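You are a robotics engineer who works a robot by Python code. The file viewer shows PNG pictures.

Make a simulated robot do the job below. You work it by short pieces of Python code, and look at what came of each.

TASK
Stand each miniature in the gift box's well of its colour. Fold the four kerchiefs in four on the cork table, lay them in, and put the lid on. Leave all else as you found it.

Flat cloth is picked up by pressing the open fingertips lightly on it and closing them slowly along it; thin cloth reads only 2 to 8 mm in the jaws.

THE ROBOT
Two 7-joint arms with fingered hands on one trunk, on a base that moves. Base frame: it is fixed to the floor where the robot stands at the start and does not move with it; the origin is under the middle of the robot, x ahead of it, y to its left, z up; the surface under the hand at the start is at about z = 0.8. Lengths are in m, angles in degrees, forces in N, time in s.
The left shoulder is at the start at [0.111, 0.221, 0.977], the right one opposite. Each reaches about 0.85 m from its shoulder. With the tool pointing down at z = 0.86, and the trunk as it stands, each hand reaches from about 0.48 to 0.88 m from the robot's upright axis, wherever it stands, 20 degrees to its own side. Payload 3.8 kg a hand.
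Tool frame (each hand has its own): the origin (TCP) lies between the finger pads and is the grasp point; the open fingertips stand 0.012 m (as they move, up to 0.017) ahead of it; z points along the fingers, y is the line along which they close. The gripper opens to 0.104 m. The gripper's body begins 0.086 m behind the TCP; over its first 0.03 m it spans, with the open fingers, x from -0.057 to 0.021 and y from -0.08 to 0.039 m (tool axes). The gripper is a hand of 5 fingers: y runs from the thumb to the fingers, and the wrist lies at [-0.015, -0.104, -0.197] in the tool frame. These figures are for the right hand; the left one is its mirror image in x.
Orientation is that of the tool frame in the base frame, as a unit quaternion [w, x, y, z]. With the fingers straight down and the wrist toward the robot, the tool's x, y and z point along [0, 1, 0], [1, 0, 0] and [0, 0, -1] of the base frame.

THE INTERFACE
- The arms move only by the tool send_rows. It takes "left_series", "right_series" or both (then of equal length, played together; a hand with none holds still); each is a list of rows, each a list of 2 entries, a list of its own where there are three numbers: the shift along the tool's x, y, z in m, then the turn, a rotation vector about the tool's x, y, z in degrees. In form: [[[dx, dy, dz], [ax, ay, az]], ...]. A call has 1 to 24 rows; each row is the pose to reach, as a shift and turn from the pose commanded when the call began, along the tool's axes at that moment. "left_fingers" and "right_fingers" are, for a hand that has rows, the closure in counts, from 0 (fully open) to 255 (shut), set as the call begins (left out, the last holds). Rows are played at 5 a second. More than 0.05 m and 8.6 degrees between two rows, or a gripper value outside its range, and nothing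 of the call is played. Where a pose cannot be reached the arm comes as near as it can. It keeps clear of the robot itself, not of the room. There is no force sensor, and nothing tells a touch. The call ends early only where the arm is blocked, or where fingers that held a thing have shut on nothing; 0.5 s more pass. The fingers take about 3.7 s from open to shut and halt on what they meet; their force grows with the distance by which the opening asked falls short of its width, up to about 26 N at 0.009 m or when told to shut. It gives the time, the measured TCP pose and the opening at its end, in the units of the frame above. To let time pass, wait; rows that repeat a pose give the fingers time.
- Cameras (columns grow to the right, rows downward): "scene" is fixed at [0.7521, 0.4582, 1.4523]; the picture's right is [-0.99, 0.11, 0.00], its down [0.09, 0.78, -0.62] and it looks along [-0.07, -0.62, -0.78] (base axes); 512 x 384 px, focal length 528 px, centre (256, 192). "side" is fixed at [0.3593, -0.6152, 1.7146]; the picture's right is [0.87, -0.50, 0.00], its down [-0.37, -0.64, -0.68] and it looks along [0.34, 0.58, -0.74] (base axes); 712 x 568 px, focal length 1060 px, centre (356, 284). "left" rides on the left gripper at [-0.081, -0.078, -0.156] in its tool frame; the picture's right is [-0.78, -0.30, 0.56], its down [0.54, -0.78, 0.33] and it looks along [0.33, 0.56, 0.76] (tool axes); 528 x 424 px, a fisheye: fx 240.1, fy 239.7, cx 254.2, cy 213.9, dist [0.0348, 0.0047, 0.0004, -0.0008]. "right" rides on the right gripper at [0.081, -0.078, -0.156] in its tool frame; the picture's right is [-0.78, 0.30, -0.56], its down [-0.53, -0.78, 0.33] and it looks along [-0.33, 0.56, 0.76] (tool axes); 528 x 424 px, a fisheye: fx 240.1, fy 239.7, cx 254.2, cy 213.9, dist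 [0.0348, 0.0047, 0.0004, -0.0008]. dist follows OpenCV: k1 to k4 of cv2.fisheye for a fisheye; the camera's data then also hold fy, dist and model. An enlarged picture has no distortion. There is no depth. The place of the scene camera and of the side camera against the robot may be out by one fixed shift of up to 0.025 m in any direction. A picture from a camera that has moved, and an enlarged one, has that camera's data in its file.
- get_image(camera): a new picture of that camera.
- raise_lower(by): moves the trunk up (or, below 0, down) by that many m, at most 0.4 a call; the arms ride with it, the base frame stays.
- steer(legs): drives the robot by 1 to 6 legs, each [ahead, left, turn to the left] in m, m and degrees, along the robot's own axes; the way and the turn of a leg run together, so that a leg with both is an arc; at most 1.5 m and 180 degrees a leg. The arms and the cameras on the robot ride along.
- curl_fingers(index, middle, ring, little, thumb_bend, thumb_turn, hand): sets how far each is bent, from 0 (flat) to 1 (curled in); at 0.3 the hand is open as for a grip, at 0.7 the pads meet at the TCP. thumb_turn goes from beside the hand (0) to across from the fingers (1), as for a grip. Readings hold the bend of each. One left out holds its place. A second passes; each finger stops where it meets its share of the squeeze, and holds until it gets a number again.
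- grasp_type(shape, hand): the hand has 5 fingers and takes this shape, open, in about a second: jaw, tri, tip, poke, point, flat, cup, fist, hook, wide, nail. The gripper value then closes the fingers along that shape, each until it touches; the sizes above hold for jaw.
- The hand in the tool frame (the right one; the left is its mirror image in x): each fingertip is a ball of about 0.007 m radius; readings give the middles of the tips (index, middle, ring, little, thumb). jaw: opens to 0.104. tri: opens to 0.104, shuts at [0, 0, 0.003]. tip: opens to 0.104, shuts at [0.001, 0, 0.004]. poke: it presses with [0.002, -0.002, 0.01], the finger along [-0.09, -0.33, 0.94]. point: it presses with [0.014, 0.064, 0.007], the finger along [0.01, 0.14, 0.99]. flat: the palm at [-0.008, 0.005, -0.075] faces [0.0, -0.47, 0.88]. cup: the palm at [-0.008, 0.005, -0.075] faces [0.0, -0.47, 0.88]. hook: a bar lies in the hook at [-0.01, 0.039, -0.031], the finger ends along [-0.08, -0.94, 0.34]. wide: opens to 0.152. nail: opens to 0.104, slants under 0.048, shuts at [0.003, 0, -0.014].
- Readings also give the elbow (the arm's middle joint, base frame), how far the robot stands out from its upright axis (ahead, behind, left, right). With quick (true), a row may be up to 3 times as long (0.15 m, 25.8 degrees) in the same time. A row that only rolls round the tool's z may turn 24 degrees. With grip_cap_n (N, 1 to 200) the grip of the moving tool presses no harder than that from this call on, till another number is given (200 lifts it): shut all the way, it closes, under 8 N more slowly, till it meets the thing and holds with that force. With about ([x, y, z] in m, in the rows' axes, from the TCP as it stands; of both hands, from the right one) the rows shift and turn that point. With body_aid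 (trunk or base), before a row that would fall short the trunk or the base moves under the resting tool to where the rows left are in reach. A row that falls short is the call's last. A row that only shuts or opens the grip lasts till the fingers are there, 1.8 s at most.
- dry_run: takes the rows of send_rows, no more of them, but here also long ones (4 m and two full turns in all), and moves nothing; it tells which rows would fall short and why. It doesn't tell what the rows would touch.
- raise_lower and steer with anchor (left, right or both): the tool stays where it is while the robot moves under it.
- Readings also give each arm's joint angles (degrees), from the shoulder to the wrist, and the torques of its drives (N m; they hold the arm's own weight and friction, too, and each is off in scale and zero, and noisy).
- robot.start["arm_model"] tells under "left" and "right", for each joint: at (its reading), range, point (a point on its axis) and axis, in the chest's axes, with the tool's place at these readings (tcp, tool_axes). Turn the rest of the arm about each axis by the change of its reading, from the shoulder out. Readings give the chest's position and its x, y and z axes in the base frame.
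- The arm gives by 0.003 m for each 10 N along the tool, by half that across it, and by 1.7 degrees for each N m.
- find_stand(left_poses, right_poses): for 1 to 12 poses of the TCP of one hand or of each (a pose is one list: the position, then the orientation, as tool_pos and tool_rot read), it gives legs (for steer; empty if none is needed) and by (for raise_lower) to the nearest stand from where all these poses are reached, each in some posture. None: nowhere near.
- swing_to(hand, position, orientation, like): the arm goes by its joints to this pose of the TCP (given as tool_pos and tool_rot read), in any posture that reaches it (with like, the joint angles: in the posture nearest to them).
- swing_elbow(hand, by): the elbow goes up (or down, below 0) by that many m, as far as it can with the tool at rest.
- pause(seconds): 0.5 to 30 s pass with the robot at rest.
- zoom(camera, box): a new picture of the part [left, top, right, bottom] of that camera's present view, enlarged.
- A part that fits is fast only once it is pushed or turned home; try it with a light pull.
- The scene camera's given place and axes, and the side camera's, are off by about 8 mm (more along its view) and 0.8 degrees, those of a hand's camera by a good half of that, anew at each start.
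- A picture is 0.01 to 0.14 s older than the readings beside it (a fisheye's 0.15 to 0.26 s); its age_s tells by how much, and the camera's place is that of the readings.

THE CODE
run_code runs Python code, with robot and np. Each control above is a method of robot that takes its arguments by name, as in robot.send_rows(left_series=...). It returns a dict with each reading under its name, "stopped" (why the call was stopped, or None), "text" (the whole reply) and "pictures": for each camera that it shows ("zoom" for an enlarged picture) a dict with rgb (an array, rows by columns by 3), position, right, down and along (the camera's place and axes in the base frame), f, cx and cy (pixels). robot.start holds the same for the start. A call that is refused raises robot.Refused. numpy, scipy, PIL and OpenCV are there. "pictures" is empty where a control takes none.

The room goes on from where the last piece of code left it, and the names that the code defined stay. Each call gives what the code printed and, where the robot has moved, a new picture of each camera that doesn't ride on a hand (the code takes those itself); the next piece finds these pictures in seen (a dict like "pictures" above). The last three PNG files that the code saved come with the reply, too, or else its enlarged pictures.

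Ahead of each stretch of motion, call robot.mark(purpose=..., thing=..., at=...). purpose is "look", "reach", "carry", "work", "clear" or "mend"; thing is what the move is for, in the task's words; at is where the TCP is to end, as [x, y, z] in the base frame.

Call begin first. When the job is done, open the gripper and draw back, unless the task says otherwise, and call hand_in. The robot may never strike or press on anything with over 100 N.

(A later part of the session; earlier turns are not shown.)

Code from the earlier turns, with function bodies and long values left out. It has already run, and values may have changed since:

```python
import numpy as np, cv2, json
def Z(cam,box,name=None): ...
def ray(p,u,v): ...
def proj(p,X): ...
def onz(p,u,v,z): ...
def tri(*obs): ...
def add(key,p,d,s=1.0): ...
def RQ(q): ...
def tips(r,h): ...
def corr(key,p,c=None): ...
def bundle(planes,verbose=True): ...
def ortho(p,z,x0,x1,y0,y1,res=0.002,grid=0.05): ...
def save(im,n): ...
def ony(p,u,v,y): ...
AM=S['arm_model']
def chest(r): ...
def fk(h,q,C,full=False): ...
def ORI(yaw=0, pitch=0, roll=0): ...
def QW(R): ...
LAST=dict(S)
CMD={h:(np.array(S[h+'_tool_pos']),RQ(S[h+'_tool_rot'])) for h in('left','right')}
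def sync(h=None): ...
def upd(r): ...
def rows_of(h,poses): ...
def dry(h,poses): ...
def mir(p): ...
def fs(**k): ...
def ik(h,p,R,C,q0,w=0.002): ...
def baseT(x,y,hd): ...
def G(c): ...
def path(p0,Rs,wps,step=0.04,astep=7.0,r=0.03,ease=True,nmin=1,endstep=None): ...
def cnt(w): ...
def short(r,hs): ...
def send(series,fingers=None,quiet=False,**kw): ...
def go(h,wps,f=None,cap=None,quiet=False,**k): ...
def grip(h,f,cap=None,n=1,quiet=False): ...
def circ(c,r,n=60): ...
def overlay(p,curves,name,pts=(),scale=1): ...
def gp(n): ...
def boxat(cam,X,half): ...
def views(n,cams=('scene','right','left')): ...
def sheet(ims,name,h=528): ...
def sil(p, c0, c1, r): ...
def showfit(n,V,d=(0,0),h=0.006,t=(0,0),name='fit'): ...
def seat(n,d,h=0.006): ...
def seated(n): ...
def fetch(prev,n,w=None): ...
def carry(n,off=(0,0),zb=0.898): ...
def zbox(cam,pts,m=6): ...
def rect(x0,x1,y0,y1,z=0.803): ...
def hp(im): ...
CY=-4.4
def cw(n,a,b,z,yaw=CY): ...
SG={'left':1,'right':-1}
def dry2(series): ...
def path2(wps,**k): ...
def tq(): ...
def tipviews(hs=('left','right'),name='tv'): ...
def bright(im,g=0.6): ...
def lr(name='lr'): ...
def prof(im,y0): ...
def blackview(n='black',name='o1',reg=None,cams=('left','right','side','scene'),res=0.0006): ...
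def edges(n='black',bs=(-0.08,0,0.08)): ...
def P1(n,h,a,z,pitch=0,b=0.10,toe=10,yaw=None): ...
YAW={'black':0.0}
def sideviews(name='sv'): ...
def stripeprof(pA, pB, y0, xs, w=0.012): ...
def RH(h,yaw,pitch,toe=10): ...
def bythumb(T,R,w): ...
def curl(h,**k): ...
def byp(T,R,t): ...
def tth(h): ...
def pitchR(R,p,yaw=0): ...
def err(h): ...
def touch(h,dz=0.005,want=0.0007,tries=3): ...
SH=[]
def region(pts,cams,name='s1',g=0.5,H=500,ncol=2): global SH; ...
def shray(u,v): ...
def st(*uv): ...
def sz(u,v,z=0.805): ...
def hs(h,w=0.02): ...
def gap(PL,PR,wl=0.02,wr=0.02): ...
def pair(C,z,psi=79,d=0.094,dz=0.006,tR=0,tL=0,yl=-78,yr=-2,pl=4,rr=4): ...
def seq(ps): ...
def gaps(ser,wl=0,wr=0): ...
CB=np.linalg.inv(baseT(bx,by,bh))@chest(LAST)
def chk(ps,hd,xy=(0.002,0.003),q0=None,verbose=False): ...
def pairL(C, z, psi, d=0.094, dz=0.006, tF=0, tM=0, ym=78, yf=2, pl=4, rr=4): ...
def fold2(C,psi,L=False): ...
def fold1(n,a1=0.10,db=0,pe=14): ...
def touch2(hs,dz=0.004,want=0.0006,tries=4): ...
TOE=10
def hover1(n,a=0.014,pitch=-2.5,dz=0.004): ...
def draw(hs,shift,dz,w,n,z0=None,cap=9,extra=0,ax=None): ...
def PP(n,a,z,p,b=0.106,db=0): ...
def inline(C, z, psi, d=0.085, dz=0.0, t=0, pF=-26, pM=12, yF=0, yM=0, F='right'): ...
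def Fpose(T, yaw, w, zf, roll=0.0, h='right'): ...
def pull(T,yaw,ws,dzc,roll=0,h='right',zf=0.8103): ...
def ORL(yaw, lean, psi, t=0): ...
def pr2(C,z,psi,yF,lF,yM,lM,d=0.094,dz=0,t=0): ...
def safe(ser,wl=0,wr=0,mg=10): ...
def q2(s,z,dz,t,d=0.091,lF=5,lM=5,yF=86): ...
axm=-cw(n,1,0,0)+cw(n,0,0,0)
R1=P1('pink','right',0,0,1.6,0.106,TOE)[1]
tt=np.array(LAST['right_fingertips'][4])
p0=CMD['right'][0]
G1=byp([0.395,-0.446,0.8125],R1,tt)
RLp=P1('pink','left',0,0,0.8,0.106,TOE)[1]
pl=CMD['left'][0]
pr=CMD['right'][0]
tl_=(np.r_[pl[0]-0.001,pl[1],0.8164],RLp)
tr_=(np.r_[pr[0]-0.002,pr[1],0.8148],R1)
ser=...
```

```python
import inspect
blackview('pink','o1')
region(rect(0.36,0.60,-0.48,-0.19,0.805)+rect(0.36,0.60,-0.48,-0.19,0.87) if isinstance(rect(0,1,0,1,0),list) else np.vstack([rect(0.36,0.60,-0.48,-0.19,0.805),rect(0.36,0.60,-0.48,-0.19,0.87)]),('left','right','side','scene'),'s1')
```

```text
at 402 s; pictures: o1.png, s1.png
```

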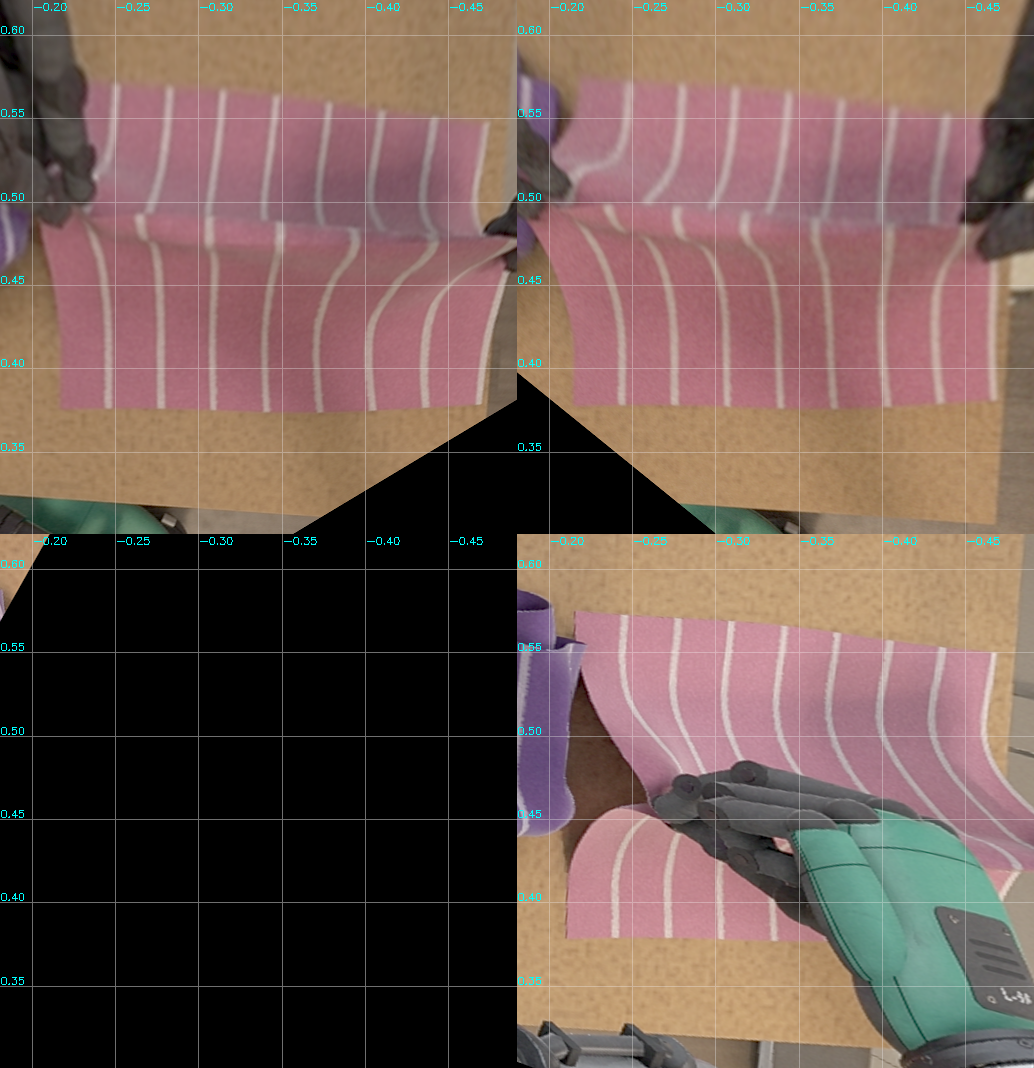

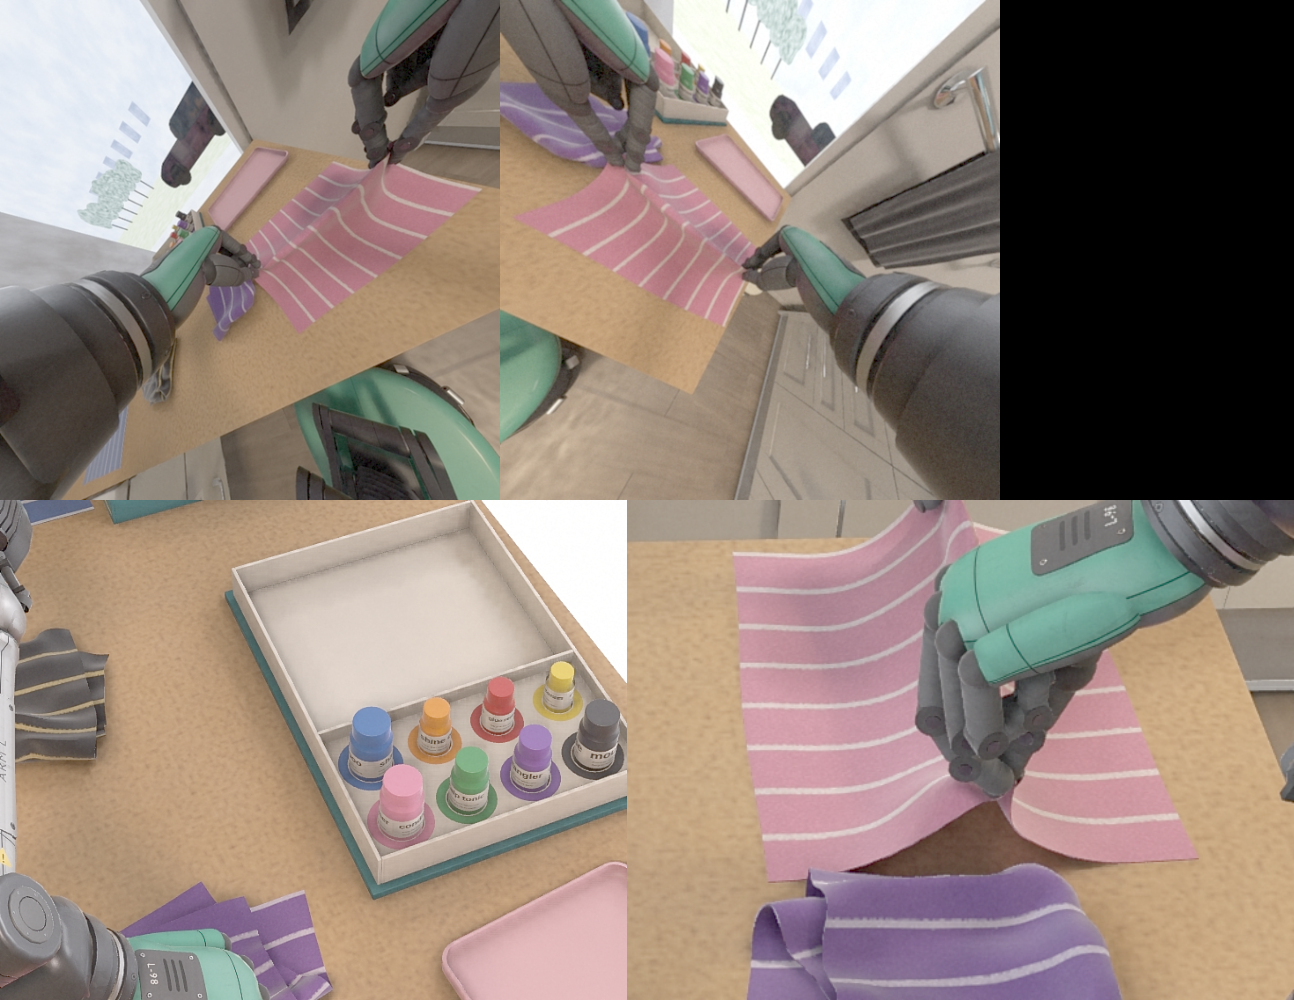

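```python
n='pink'
ps=[PP(n,0.03,0.90,0),PP(n,0.105,0.948,3)]
ser=path2(seq(ps),step=0.022)
print(safe(ser))
robot.mark(purpose='work',thing='pink kerchief',at=[float(x) for x in ps[-1]['right'][0]])
r=send(ser)
pts=np.vstack([rect(0.42,0.62,-0.48,-0.19,0.805),rect(0.50,0.60,-0.48,-0.19,0.95)])
region(pts,('left','right','scene'),'s1')
blackview('pink','o1',cams=('left','right'))
```

```text
gap 22 ['every row is in reach']
True
t=404.1 stopped=None
 left: pos [0.5736, -0.239, 0.9495] err_mm [-0.2 -0.6  0. ] rot_err [-0.2 -0.1 -0.1] open 0.0 q [132.0, 30.7, -89.5, 93.6, 69.8, -91.1, 75.4]
 right: pos [0.5574, -0.4497, 0.9483] err_mm [-0.2  0.   0.3] rot_err [ 0.1  0.1 -0.1] open 0.0 q [115.0, 29.0, -67.2, 65.7, 81.6, -74.2, 0.9] left joints allow a turn about the tool's z of: [140.0, -90.0] right joints allow a turn about the tool's z of: [110.0, -40.0]
at 405 s; pictures: scene, side, s1.png, o1.png
```

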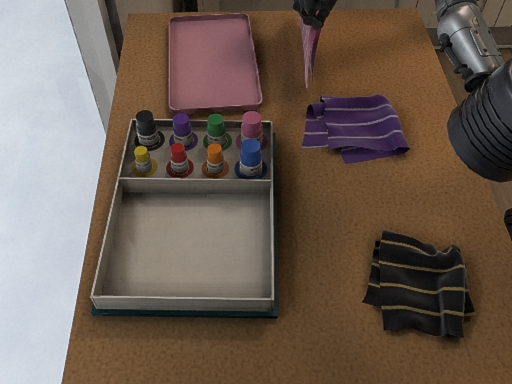

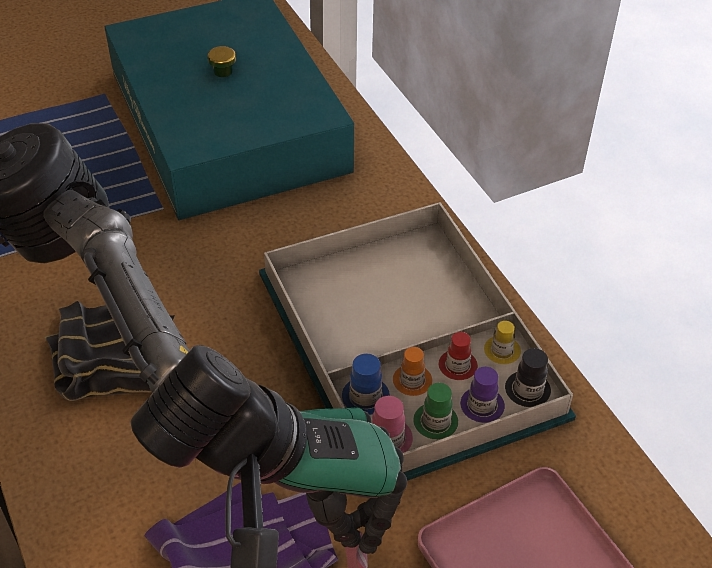

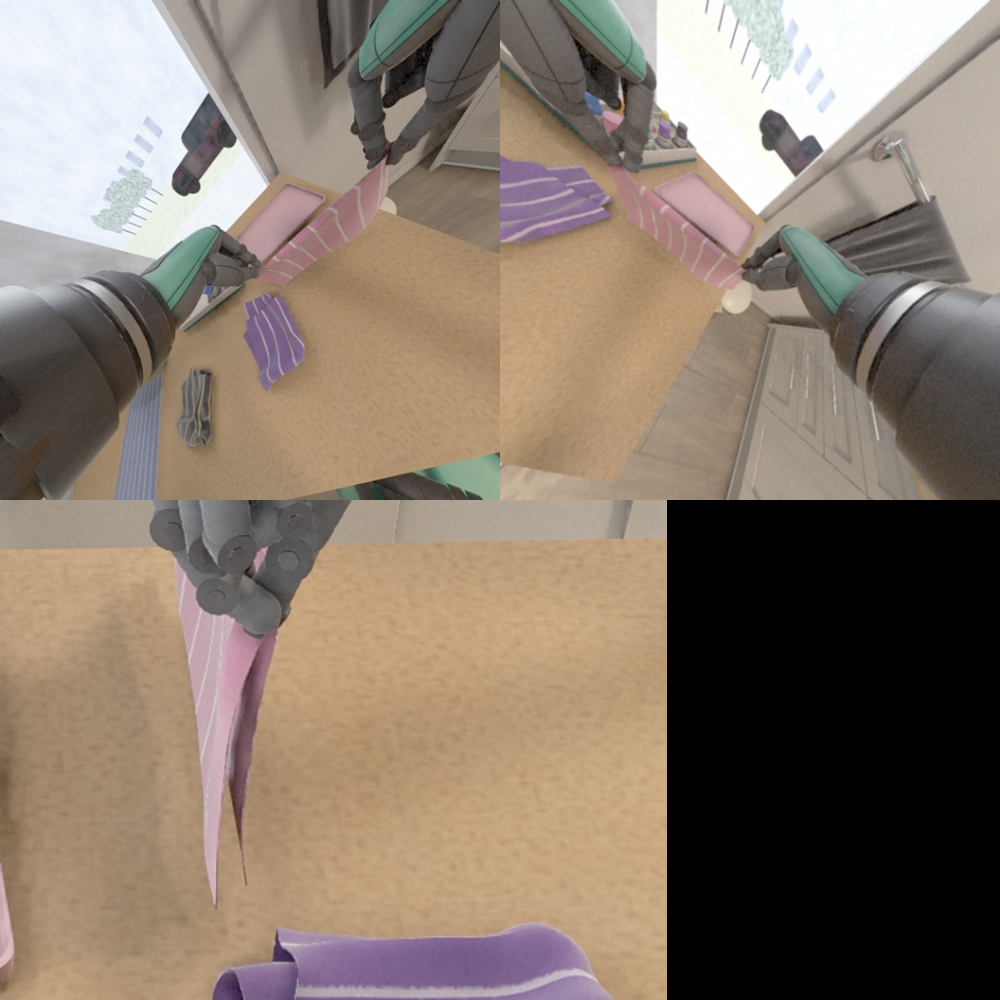

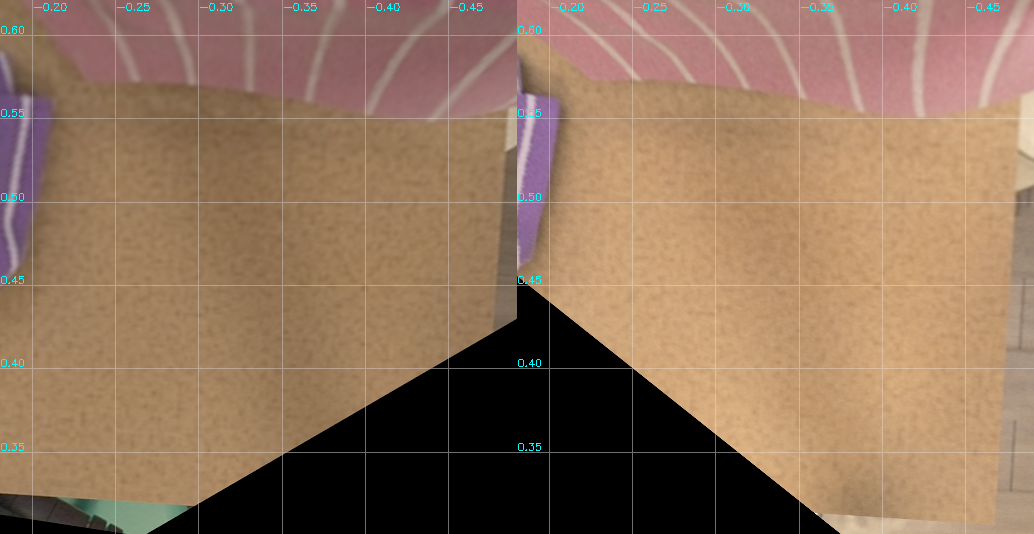

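```python
print(YAW,CY)
print(AM['right']['range'])
def trial(h,yaw,pitches,pts,hd,xy):
    ps=[{h:(np.array(p),ORI(yaw,pi,0))} for p,pi in zip(pts,pitches)]
    # interpolate from the present pose for a continuous IK branch
    pre=[{h:P} for P in path(*CMD[h],[ps[0][h]])]
    C=baseT(xy[0],xy[1],hd)@CB;q=np.array(LAST[h+'_joint angles'],float)
    for P in pre: q,e,a=ik(h,P[h][0],P[h][1],C,q)
    return chk(ps,hd,xy,q0={h:q})
pts=[(0.49,-0.50,0.805),(0.49,-0.47,0.805),(0.495,-0.44,0.88),(0.50,-0.36,0.92),(0.51,-0.26,0.83)]
for hd in (-29,-45,-60):
    for h,yaw,pit in (('right',-94,[-30,-30,-20,0,12]),('left',-94,[-30,-30,-20,0,12]),('right',86,[30,30,20,0,-10])):
        print(hd,h,yaw,trial(h,yaw,pit,pts,hd,(-0.023,0.001)))
save(np.hstack([bright(G('left')['rgb'],0.8),bright(G('right')['rgb'],0.8)]),'hc')
```

```text
{'black': 0.0} -4.4
[[-66.0, 170.0], [-23.0, 147.0], [-147.0, 147.0], [2.0, 144.0], [-164.0, 164.0], [-115.0, 115.0], [-172.0, 172.0]]
-29 right -94 r: err 0.0 margin (1, 'j6') elbow 56-68
-29 left -94 l: err 90.7 margin (1, 'j2') elbow 14-101
-29 right 86 r: err 60.0 margin (1, 'j6') elbow 11-60
-45 right -94 r: err 47.9 margin (1, 'j2') elbow 11-60
-45 left -94 l: err 197.6 margin (1, 'j4') elbow 3-11
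-45 right 86 r: err 111.2 margin (1, 'j2') elbow 11-26
-60 right -94 r: err 128.8 margin (1, 'j2') elbow 22-74
-60 left -94 l: err 0.0 margin (20, 'j4') elbow 42-124
-60 right 86 r: err 163.8 margin (1, 'j2') elbow 11-47
at 405 s; pictures: hc.png
```

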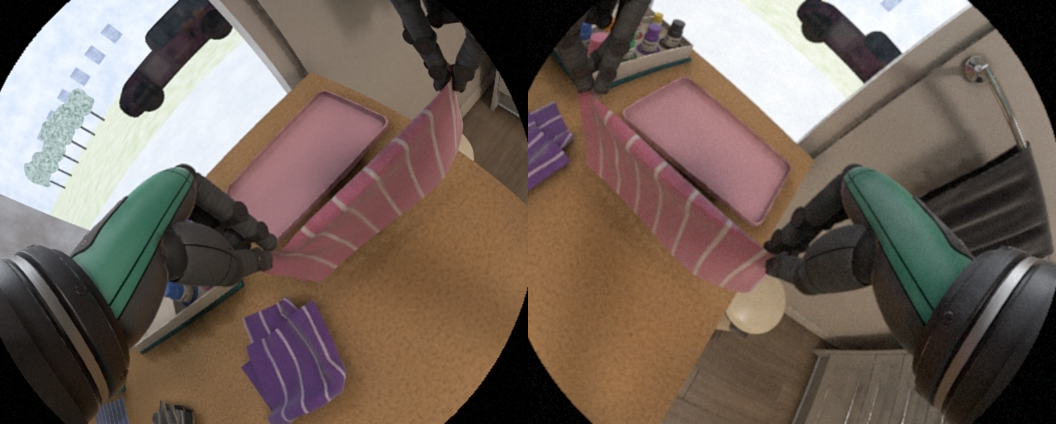

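```python
pL,pR=corr('left',G('left')),corr('right',G('right'))
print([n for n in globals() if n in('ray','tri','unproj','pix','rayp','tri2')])
def trial2(h,Rs,pts,hd,xy,verbose=False):
    ps=[{h:(np.array(p),R_)} for p,R_ in zip(pts,Rs)]
    pre=path(*CMD[h],[ps[0][h]])
    C=baseT(xy[0],xy[1],hd)@CB;q=np.array(LAST[h+'_joint angles'],float)
    for P in pre: q,e,a=ik(h,P[0],P[1],C,q)
    ps2=[{h:P} for P in [ps[0][h]]+path(*ps[0][h],[p[h] for p in ps[1:]])]
    return chk(ps2,hd,xy,q0={h:q},verbose=verbose)
def OE(yaw,pitch,lean): # lean: about the closing axis
    return ORI(yaw,pitch,lean)
for hd in (-29,-20):
  for yaw in (-94,-84):
    for lean in (-20,-10,0,10,20):
        print(hd,yaw,lean,trial2('right',[OE(yaw,p,lean) for p in (-30,-30,-20,0,12)],pts,hd,(-0.023,0.001)))
print(OE(-94,-30,10).as_matrix().round(2))
o=[]
for cam in ('left','right'):
    p=zbox(cam,rect(0.32,0.62,-0.52,-0.44,0.804));o.append(bright(ortho(p,0.804,0.30,0.66,-0.54,-0.40,0.0005,0.02)))
p=zbox('scene',rect(0.32,0.62,-0.52,-0.44,0.804));o.append(bright(ortho(p,0.804,0.30,0.66,-0.54,-0.40,0.0005,0.02)))
save(np.hstack(o),'o1')
```

```text
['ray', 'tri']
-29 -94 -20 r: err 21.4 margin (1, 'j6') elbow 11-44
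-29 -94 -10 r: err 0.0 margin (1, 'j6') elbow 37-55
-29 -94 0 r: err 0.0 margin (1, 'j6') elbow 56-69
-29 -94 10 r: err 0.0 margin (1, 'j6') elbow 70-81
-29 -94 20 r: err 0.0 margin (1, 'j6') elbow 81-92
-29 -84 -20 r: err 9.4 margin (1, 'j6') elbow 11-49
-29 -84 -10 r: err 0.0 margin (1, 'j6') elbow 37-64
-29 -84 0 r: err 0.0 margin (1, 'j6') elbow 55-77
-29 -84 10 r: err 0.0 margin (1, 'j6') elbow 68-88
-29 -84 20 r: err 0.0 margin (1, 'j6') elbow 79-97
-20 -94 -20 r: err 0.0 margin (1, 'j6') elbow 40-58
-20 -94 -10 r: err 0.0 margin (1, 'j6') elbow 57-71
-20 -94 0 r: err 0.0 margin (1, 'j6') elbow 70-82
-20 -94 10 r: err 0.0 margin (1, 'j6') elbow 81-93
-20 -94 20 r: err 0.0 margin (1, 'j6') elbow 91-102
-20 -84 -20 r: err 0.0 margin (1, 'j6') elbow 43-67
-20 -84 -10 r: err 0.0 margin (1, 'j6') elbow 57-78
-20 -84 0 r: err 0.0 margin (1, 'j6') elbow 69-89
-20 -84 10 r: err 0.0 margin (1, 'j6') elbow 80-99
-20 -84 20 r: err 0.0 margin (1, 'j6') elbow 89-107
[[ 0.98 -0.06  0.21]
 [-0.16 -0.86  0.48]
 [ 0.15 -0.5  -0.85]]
at 405 s; pictures: o1.png
```

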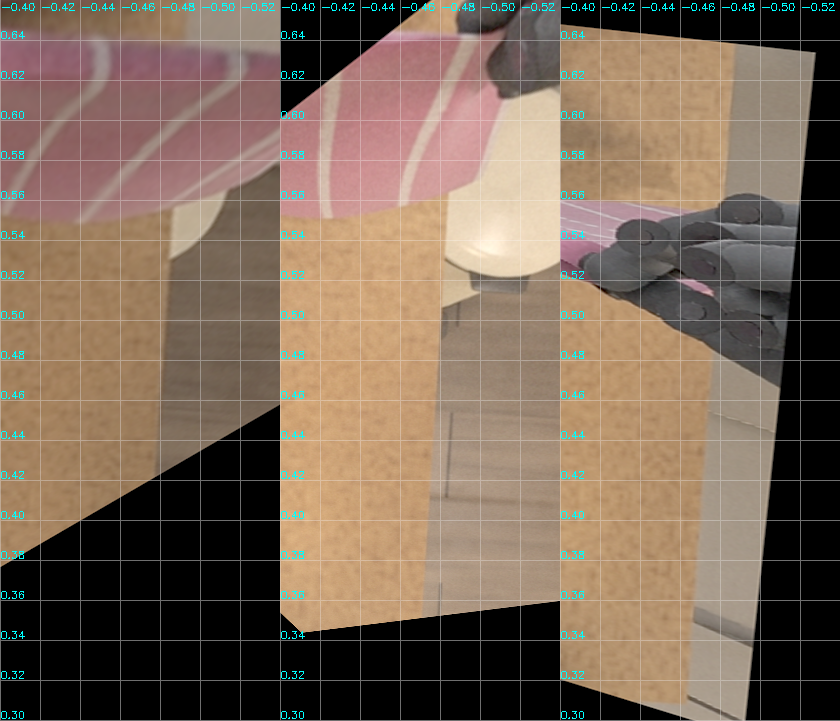

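```python
n='pink';db=-0.047;da=-0.012
ps=[PP(n,0.092+da,0.944,4,db=db),PP(n,0.08+da,0.921,5,db=db),PP(n,-0.01+da,0.838,9,db=db),PP(n,-0.033+da,0.8205,10,db=db)]
ser=path2(seq(ps),step=0.02,r=0.012)
ok=safe(ser);print(len(ser['left']))
if ok:
    robot.mark(purpose='work',thing='pink kerchief',at=[float(x) for x in ps[-1]['right'][0]])
    r=send(ser)
    blackview('pink','o1',reg=(0.33,0.60,-0.55,-0.22),cams=('left','right'))
    region(np.vstack([rect(0.38,0.56,-0.53,-0.24,0.805),rect(0.38,0.56,-0.53,-0.24,0.83)]),('left','right','scene'),'s1')
```

```text
gap 22 ['every row is in reach']
13
t=409.1 stopped=None
 left: pos [0.4203, -0.2742, 0.8219] err_mm [-0.4 -0.5 -0.1] rot_err [-0.2 -0.   0. ] open 0.0 q [126.4, 16.4, -99.2, 114.7, 58.6, -98.8, 110.9]
 right: pos [0.4046, -0.4846, 0.8209] err_mm [0.2 0.5 0.4] rot_err [-0.1 -0.1 -0.2] open 0.0 q [91.7, 69.9, -65.0, 111.6, 79.8, -52.3, 6.5] left joints allow a turn about the tool's z of: [260.0, -80.0] right joints allow a turn about the tool's z of: [160.0, -170.0]
at 409 s; pictures: scene, side, o1.png, s1.png
```

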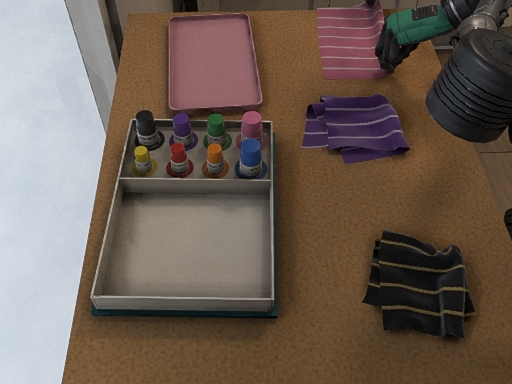

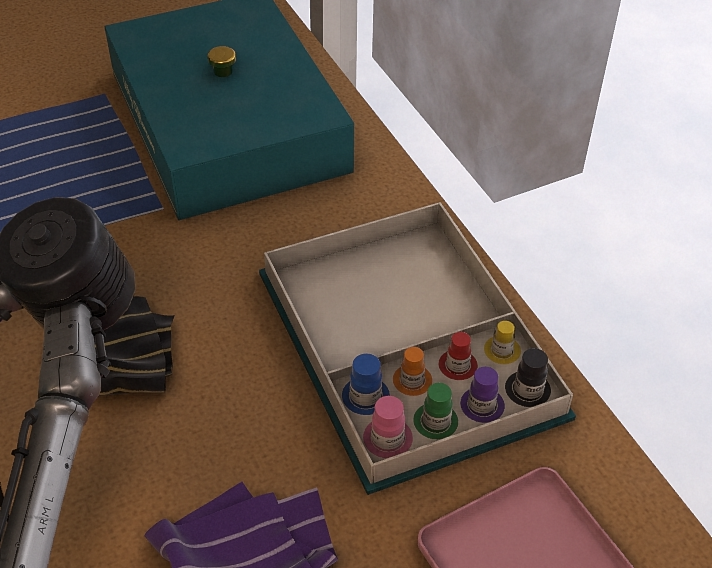

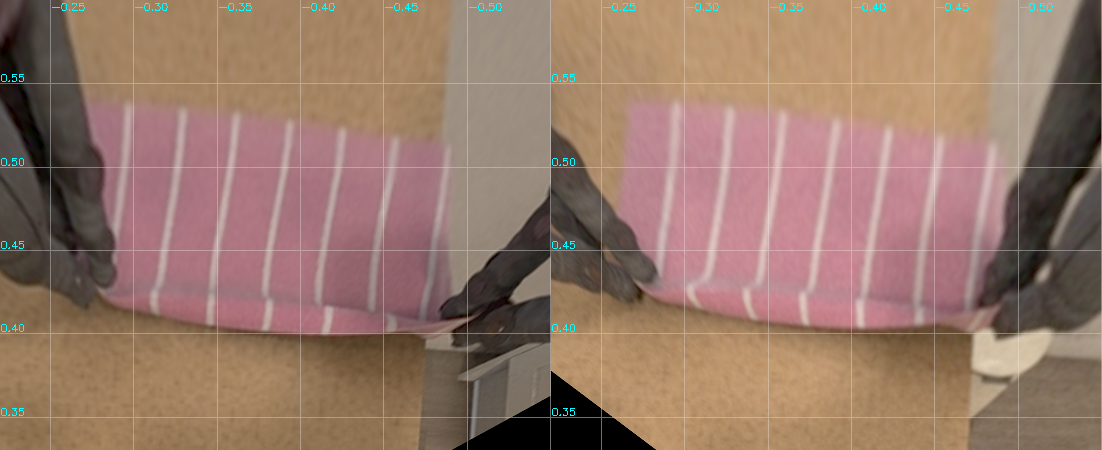

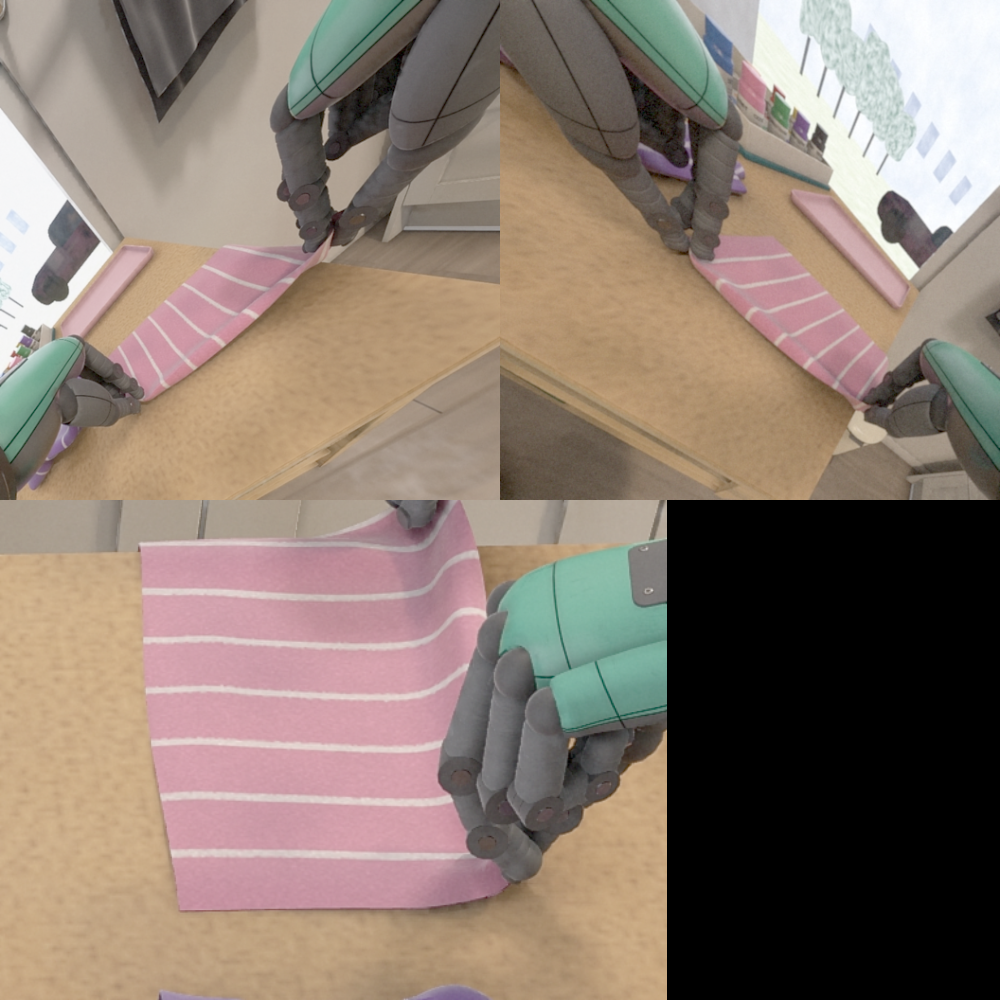

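```python
region(np.vstack([rect(0.42,0.54,-0.52,-0.45,0.77),rect(0.42,0.54,-0.52,-0.45,0.82)]),('left','right','scene'),'s1',H=600)
```

```text
at 409 s; pictures: s1.png
```

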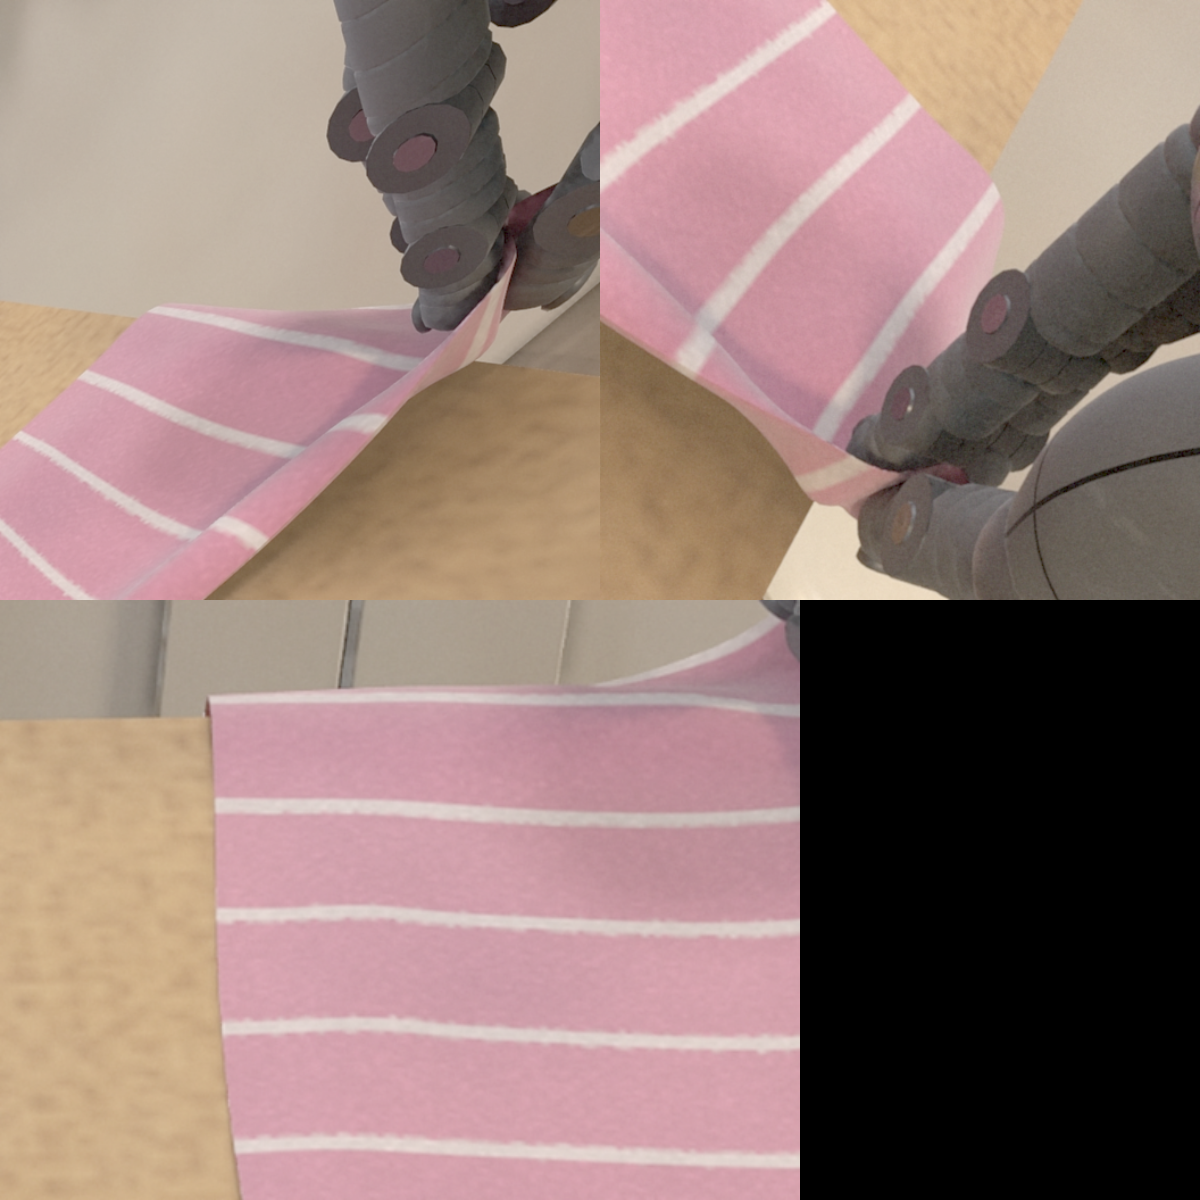

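```python
def sproj(X):
    out=[]
    for s in SH:
        uv=proj(s['p'],np.array([X]))[0]*s['s']+np.array(s['o']);out.append((s['cam'],uv.round().astype(int).tolist()))
    return out
X,res=st((152,311),(996,191),(210,699));print(X,res)
print(st((80,375),(917,100),(217,805)))
for th in (20,35,50,65,80):
    print(th,sproj(X+0.0315*np.array([-0.1*np.cos(np.radians(th)),-np.cos(np.radians(th)),-np.sin(np.radians(th))])))
```

```text
[ 0.5132 -0.4875  0.8029] [np.float64(1.9), np.float64(1.5), np.float64(1.4)]
(array([ 0.5183, -0.4555,  0.8035]), [np.float64(1.6), np.float64(1.4), np.float64(1.9)])
20 [('left', [219, 276]), ('right', [1042, 291]), ('scene', [192, 649])]
35 [('left', [214, 301]), ('right', [1015, 293]), ('scene', [190, 696])]
50 [('left', [205, 326]), ('right', [988, 289]), ('scene', [189, 743])]
65 [('left', [193, 349]), ('right', [961, 279]), ('scene', [190, 787])]
80 [('left', [178, 369]), ('right', [936, 265]), ('scene', [192, 824])]
at 409 s; pictures: none, as the robot has not moved
```

```python
db=-0.036
ps=[PP(n,-0.033+da-0.016,0.8195,11,db=db)]
ser=path2(seq(ps),step=0.007)
ok=safe(ser)
if ok:
    robot.mark(purpose='work',thing='pink kerchief',at=[float(x) for x in ps[-1]['right'][0]])
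    r=send(ser,quiet=True);print(r['stopped'])
    blackview('pink','o1',reg=(0.33,0.60,-0.55,-0.22),cams=('left','right'))
    region(np.vstack([rect(0.41,0.53,-0.52,-0.45,0.77),rect(0.41,0.53,-0.52,-0.45,0.82)]),('left','right','scene'),'s1',H=500)
```

```text
gap 22 ['every row is in reach']
None
at 410 s; pictures: scene, side, o1.png, s1.png
```

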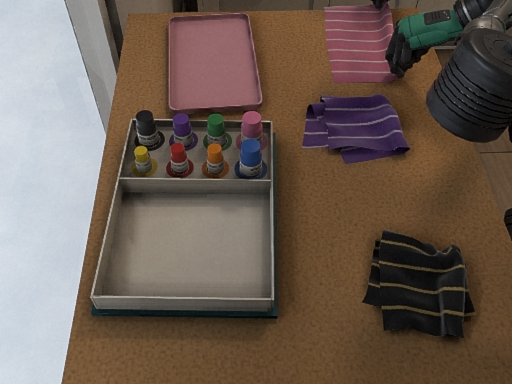

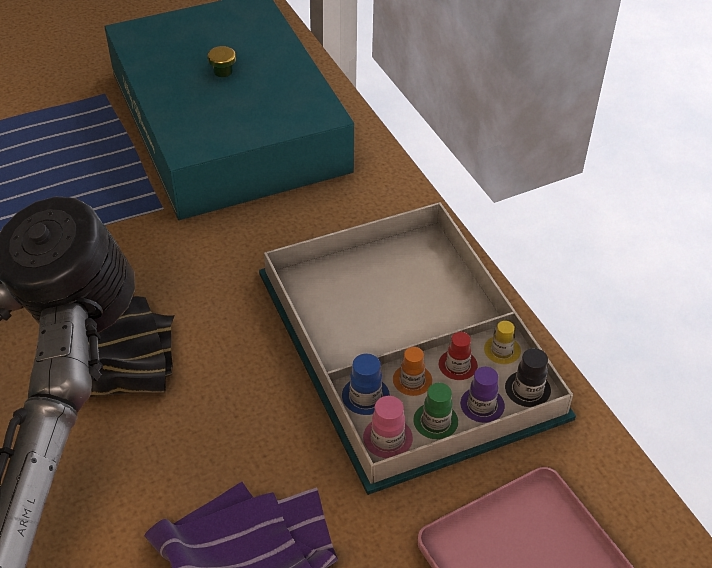

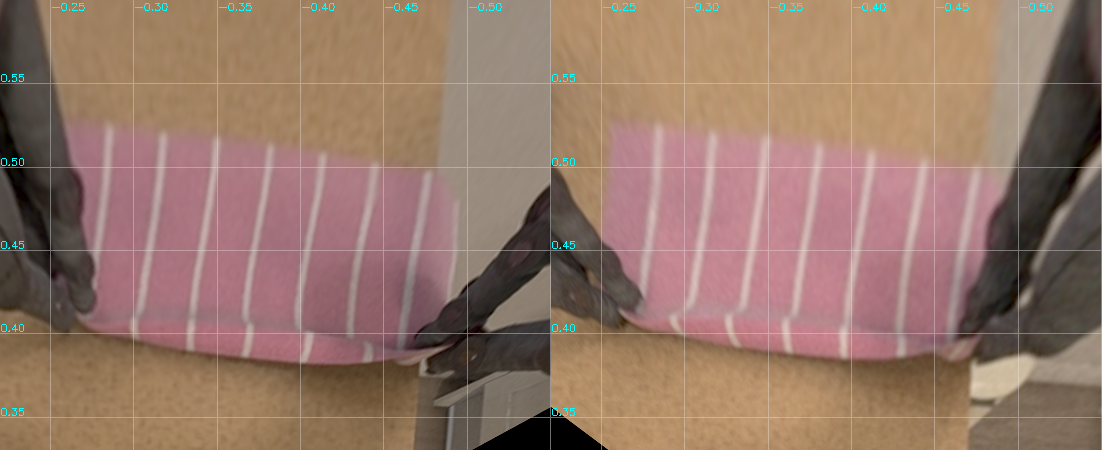

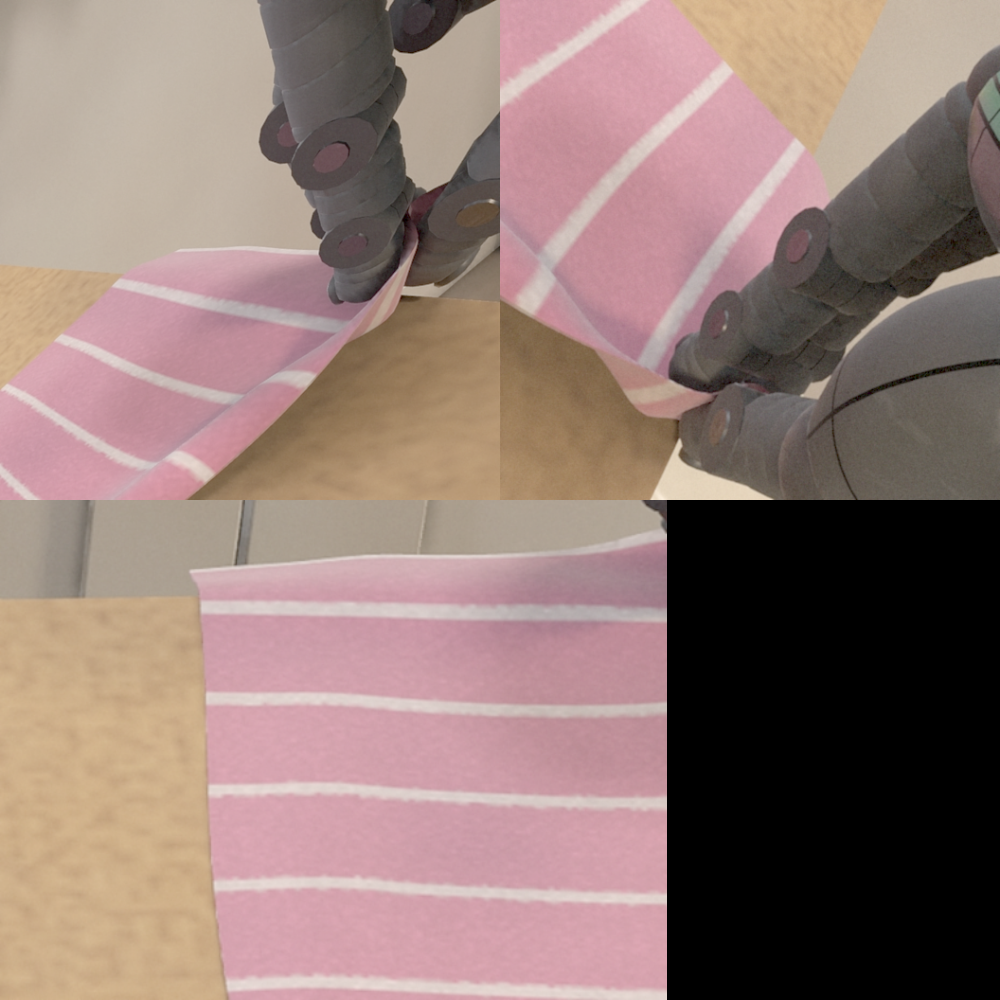

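```python
robot.mark(purpose='clear',thing='pink kerchief',at=[0.39,-0.48,0.875])
r=send({h:[CMD[h]]*4 for h in SG},{h:cnt(0.034) for h in SG},quiet=True);print(r['stopped'],r['left_opening'],r['right_opening'])
w={'left':[(CMD['left'][0]+[-0.004,0,0.025],CMD['left'][1]),(CMD['left'][0]+[0.0,0.02,0.065],CMD['left'][1])],
   'right':[(CMD['right'][0]+[-0.004,0,0.025],CMD['right'][1]),(CMD['right'][0]+[0.015,-0.035,0.06],ORI(-12,0,0))]}
ser=path2(w,step=0.025)
if safe(ser,0.034,0.034):
    r=send(ser)
    blackview('pink','o1',reg=(0.33,0.60,-0.55,-0.22),cams=('left','right'))
    region(np.vstack([rect(0.36,0.53,-0.52,-0.24,0.79),rect(0.36,0.53,-0.52,-0.24,0.82)]),('left','right','scene'),'s1',H=560)
```

```text
None 0.0335 0.0347
gap 22 ['every row is in reach']
t=413.8 stopped=None
 left: pos [0.4056, -0.242, 0.8864] err_mm [ 0.  -0.5  0.4] rot_err [ 0.1 -0.2  0. ] open 0.0335 q [135.5, 20.6, -94.8, 120.8, 68.2, -102.3, 110.0]
 right: pos [0.4043, -0.5076, 0.8804] err_mm [0.  0.3 0.9] rot_err [-0.1 -0.2 -0. ] open 0.0347 q [103.6, 61.7, -64.9, 104.1, 75.9, -74.9, 24.2] left joints allow a turn about the tool's z of: [260.0, -90.0] right joints allow a turn about the tool's z of: [150.0, -110.0]
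at 414 s; pictures: scene, side, o1.png, s1.png
```

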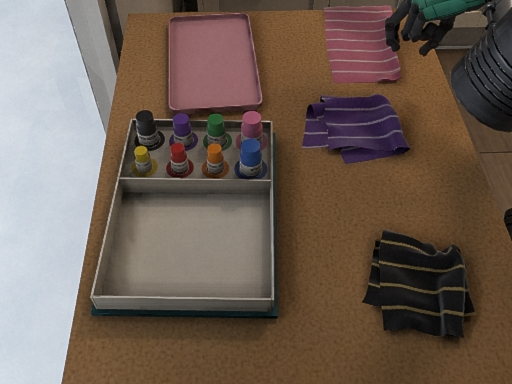

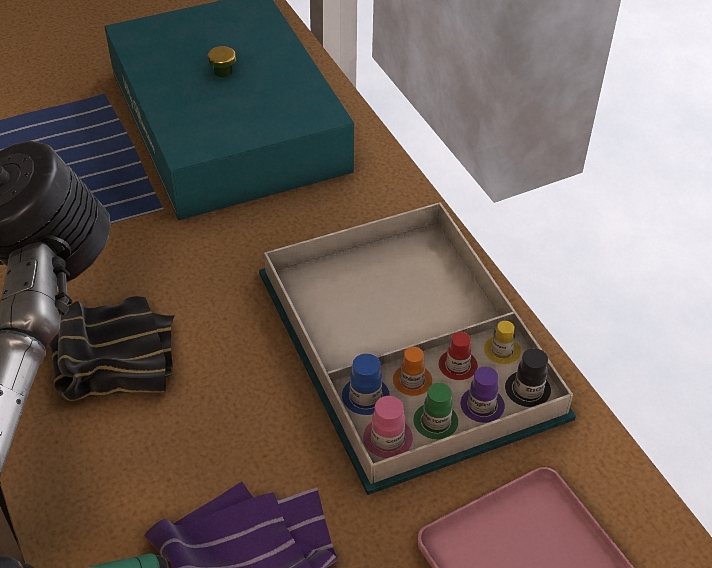

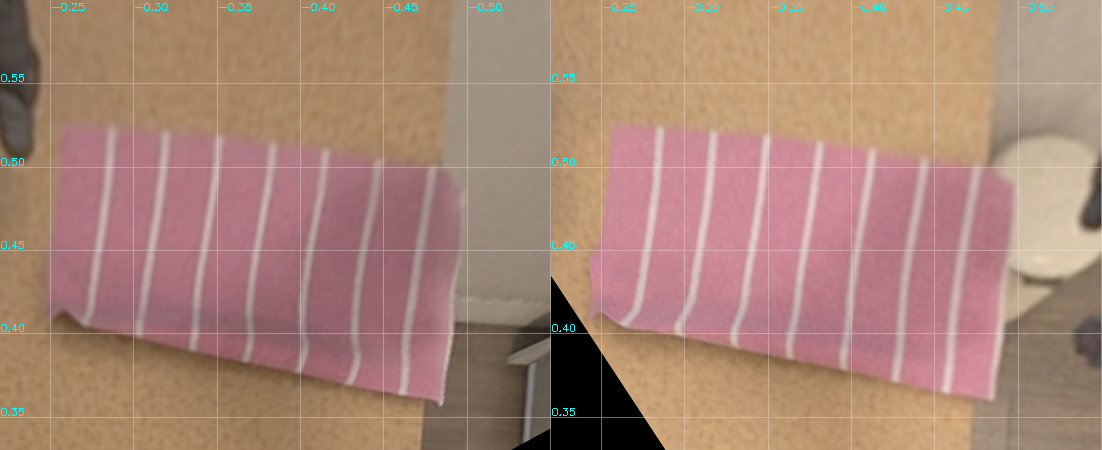

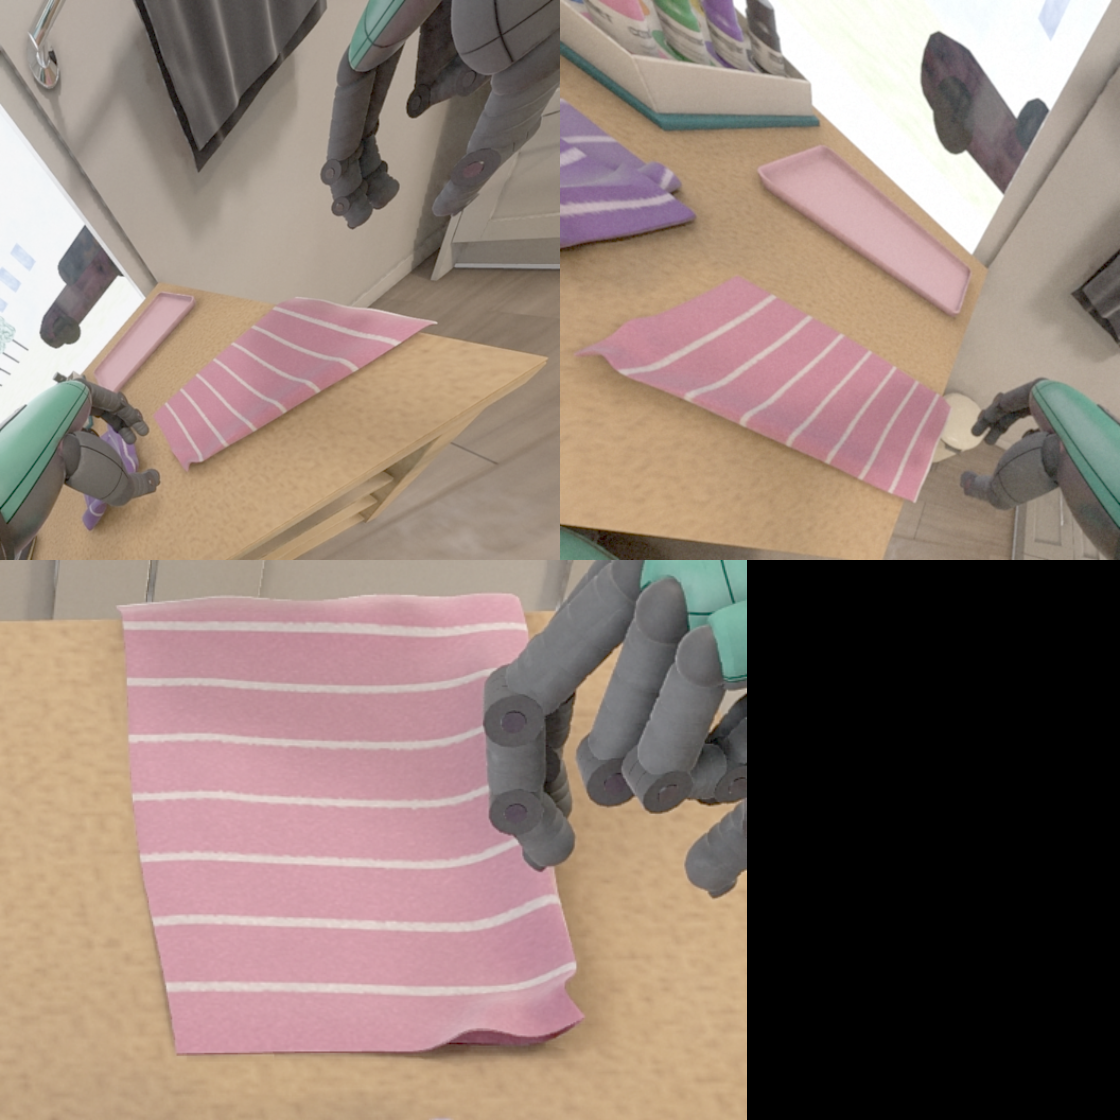

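```python
print('far corner',st((297,297),(950,405),(118,606)))
print('near corner',st((435,322),(916,501),(519,598)))
print('s7 far',st((277,307),(935,392),(123,626)))
print('left far',st((156,413),(738,277),(176,1053)))
print('left near',st((188,470),(578,352),(583,1019)))
print('table corner',sz(547,358,0.804))
region(np.vstack([rect(0.34,0.52,-0.51,-0.45,0.78),rect(0.34,0.52,-0.51,-0.45,0.82)]),('left','right','scene'),'s1',H=640)
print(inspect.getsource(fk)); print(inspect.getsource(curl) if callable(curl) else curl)
print({k:v for k,v in LAST.items() if k.startswith('right')})
```

```text
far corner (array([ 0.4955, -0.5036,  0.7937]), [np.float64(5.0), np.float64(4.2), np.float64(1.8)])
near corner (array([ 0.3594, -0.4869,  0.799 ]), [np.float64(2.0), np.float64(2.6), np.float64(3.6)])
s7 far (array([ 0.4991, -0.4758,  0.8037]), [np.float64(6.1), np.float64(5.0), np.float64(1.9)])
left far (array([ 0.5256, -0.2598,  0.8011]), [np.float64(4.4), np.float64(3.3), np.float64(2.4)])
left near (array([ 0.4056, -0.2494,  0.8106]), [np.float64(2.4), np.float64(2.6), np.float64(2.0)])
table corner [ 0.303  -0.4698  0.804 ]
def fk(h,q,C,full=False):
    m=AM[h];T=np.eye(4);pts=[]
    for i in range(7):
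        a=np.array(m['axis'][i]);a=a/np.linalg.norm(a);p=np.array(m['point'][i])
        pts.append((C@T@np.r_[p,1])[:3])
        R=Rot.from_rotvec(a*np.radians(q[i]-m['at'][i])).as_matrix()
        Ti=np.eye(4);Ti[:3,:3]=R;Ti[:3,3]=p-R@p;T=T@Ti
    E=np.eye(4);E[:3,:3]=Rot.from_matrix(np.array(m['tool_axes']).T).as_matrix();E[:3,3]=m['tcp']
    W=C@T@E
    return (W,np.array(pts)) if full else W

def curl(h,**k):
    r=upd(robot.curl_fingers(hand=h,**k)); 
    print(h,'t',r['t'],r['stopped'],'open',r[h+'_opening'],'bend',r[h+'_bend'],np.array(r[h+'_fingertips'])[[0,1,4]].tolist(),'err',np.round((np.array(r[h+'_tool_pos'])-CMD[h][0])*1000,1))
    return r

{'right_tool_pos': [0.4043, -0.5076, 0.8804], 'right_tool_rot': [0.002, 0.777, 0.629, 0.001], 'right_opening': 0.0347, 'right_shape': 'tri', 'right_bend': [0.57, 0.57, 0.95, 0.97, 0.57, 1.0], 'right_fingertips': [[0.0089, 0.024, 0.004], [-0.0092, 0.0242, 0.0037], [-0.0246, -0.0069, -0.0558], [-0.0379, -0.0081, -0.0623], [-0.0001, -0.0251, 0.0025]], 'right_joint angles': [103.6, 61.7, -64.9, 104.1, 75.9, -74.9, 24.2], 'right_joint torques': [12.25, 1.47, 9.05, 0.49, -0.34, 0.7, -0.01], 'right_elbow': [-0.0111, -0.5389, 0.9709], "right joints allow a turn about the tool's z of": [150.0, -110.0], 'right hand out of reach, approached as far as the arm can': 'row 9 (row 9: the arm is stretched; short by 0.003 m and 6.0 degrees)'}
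at 414 s; pictures: s1.png
```

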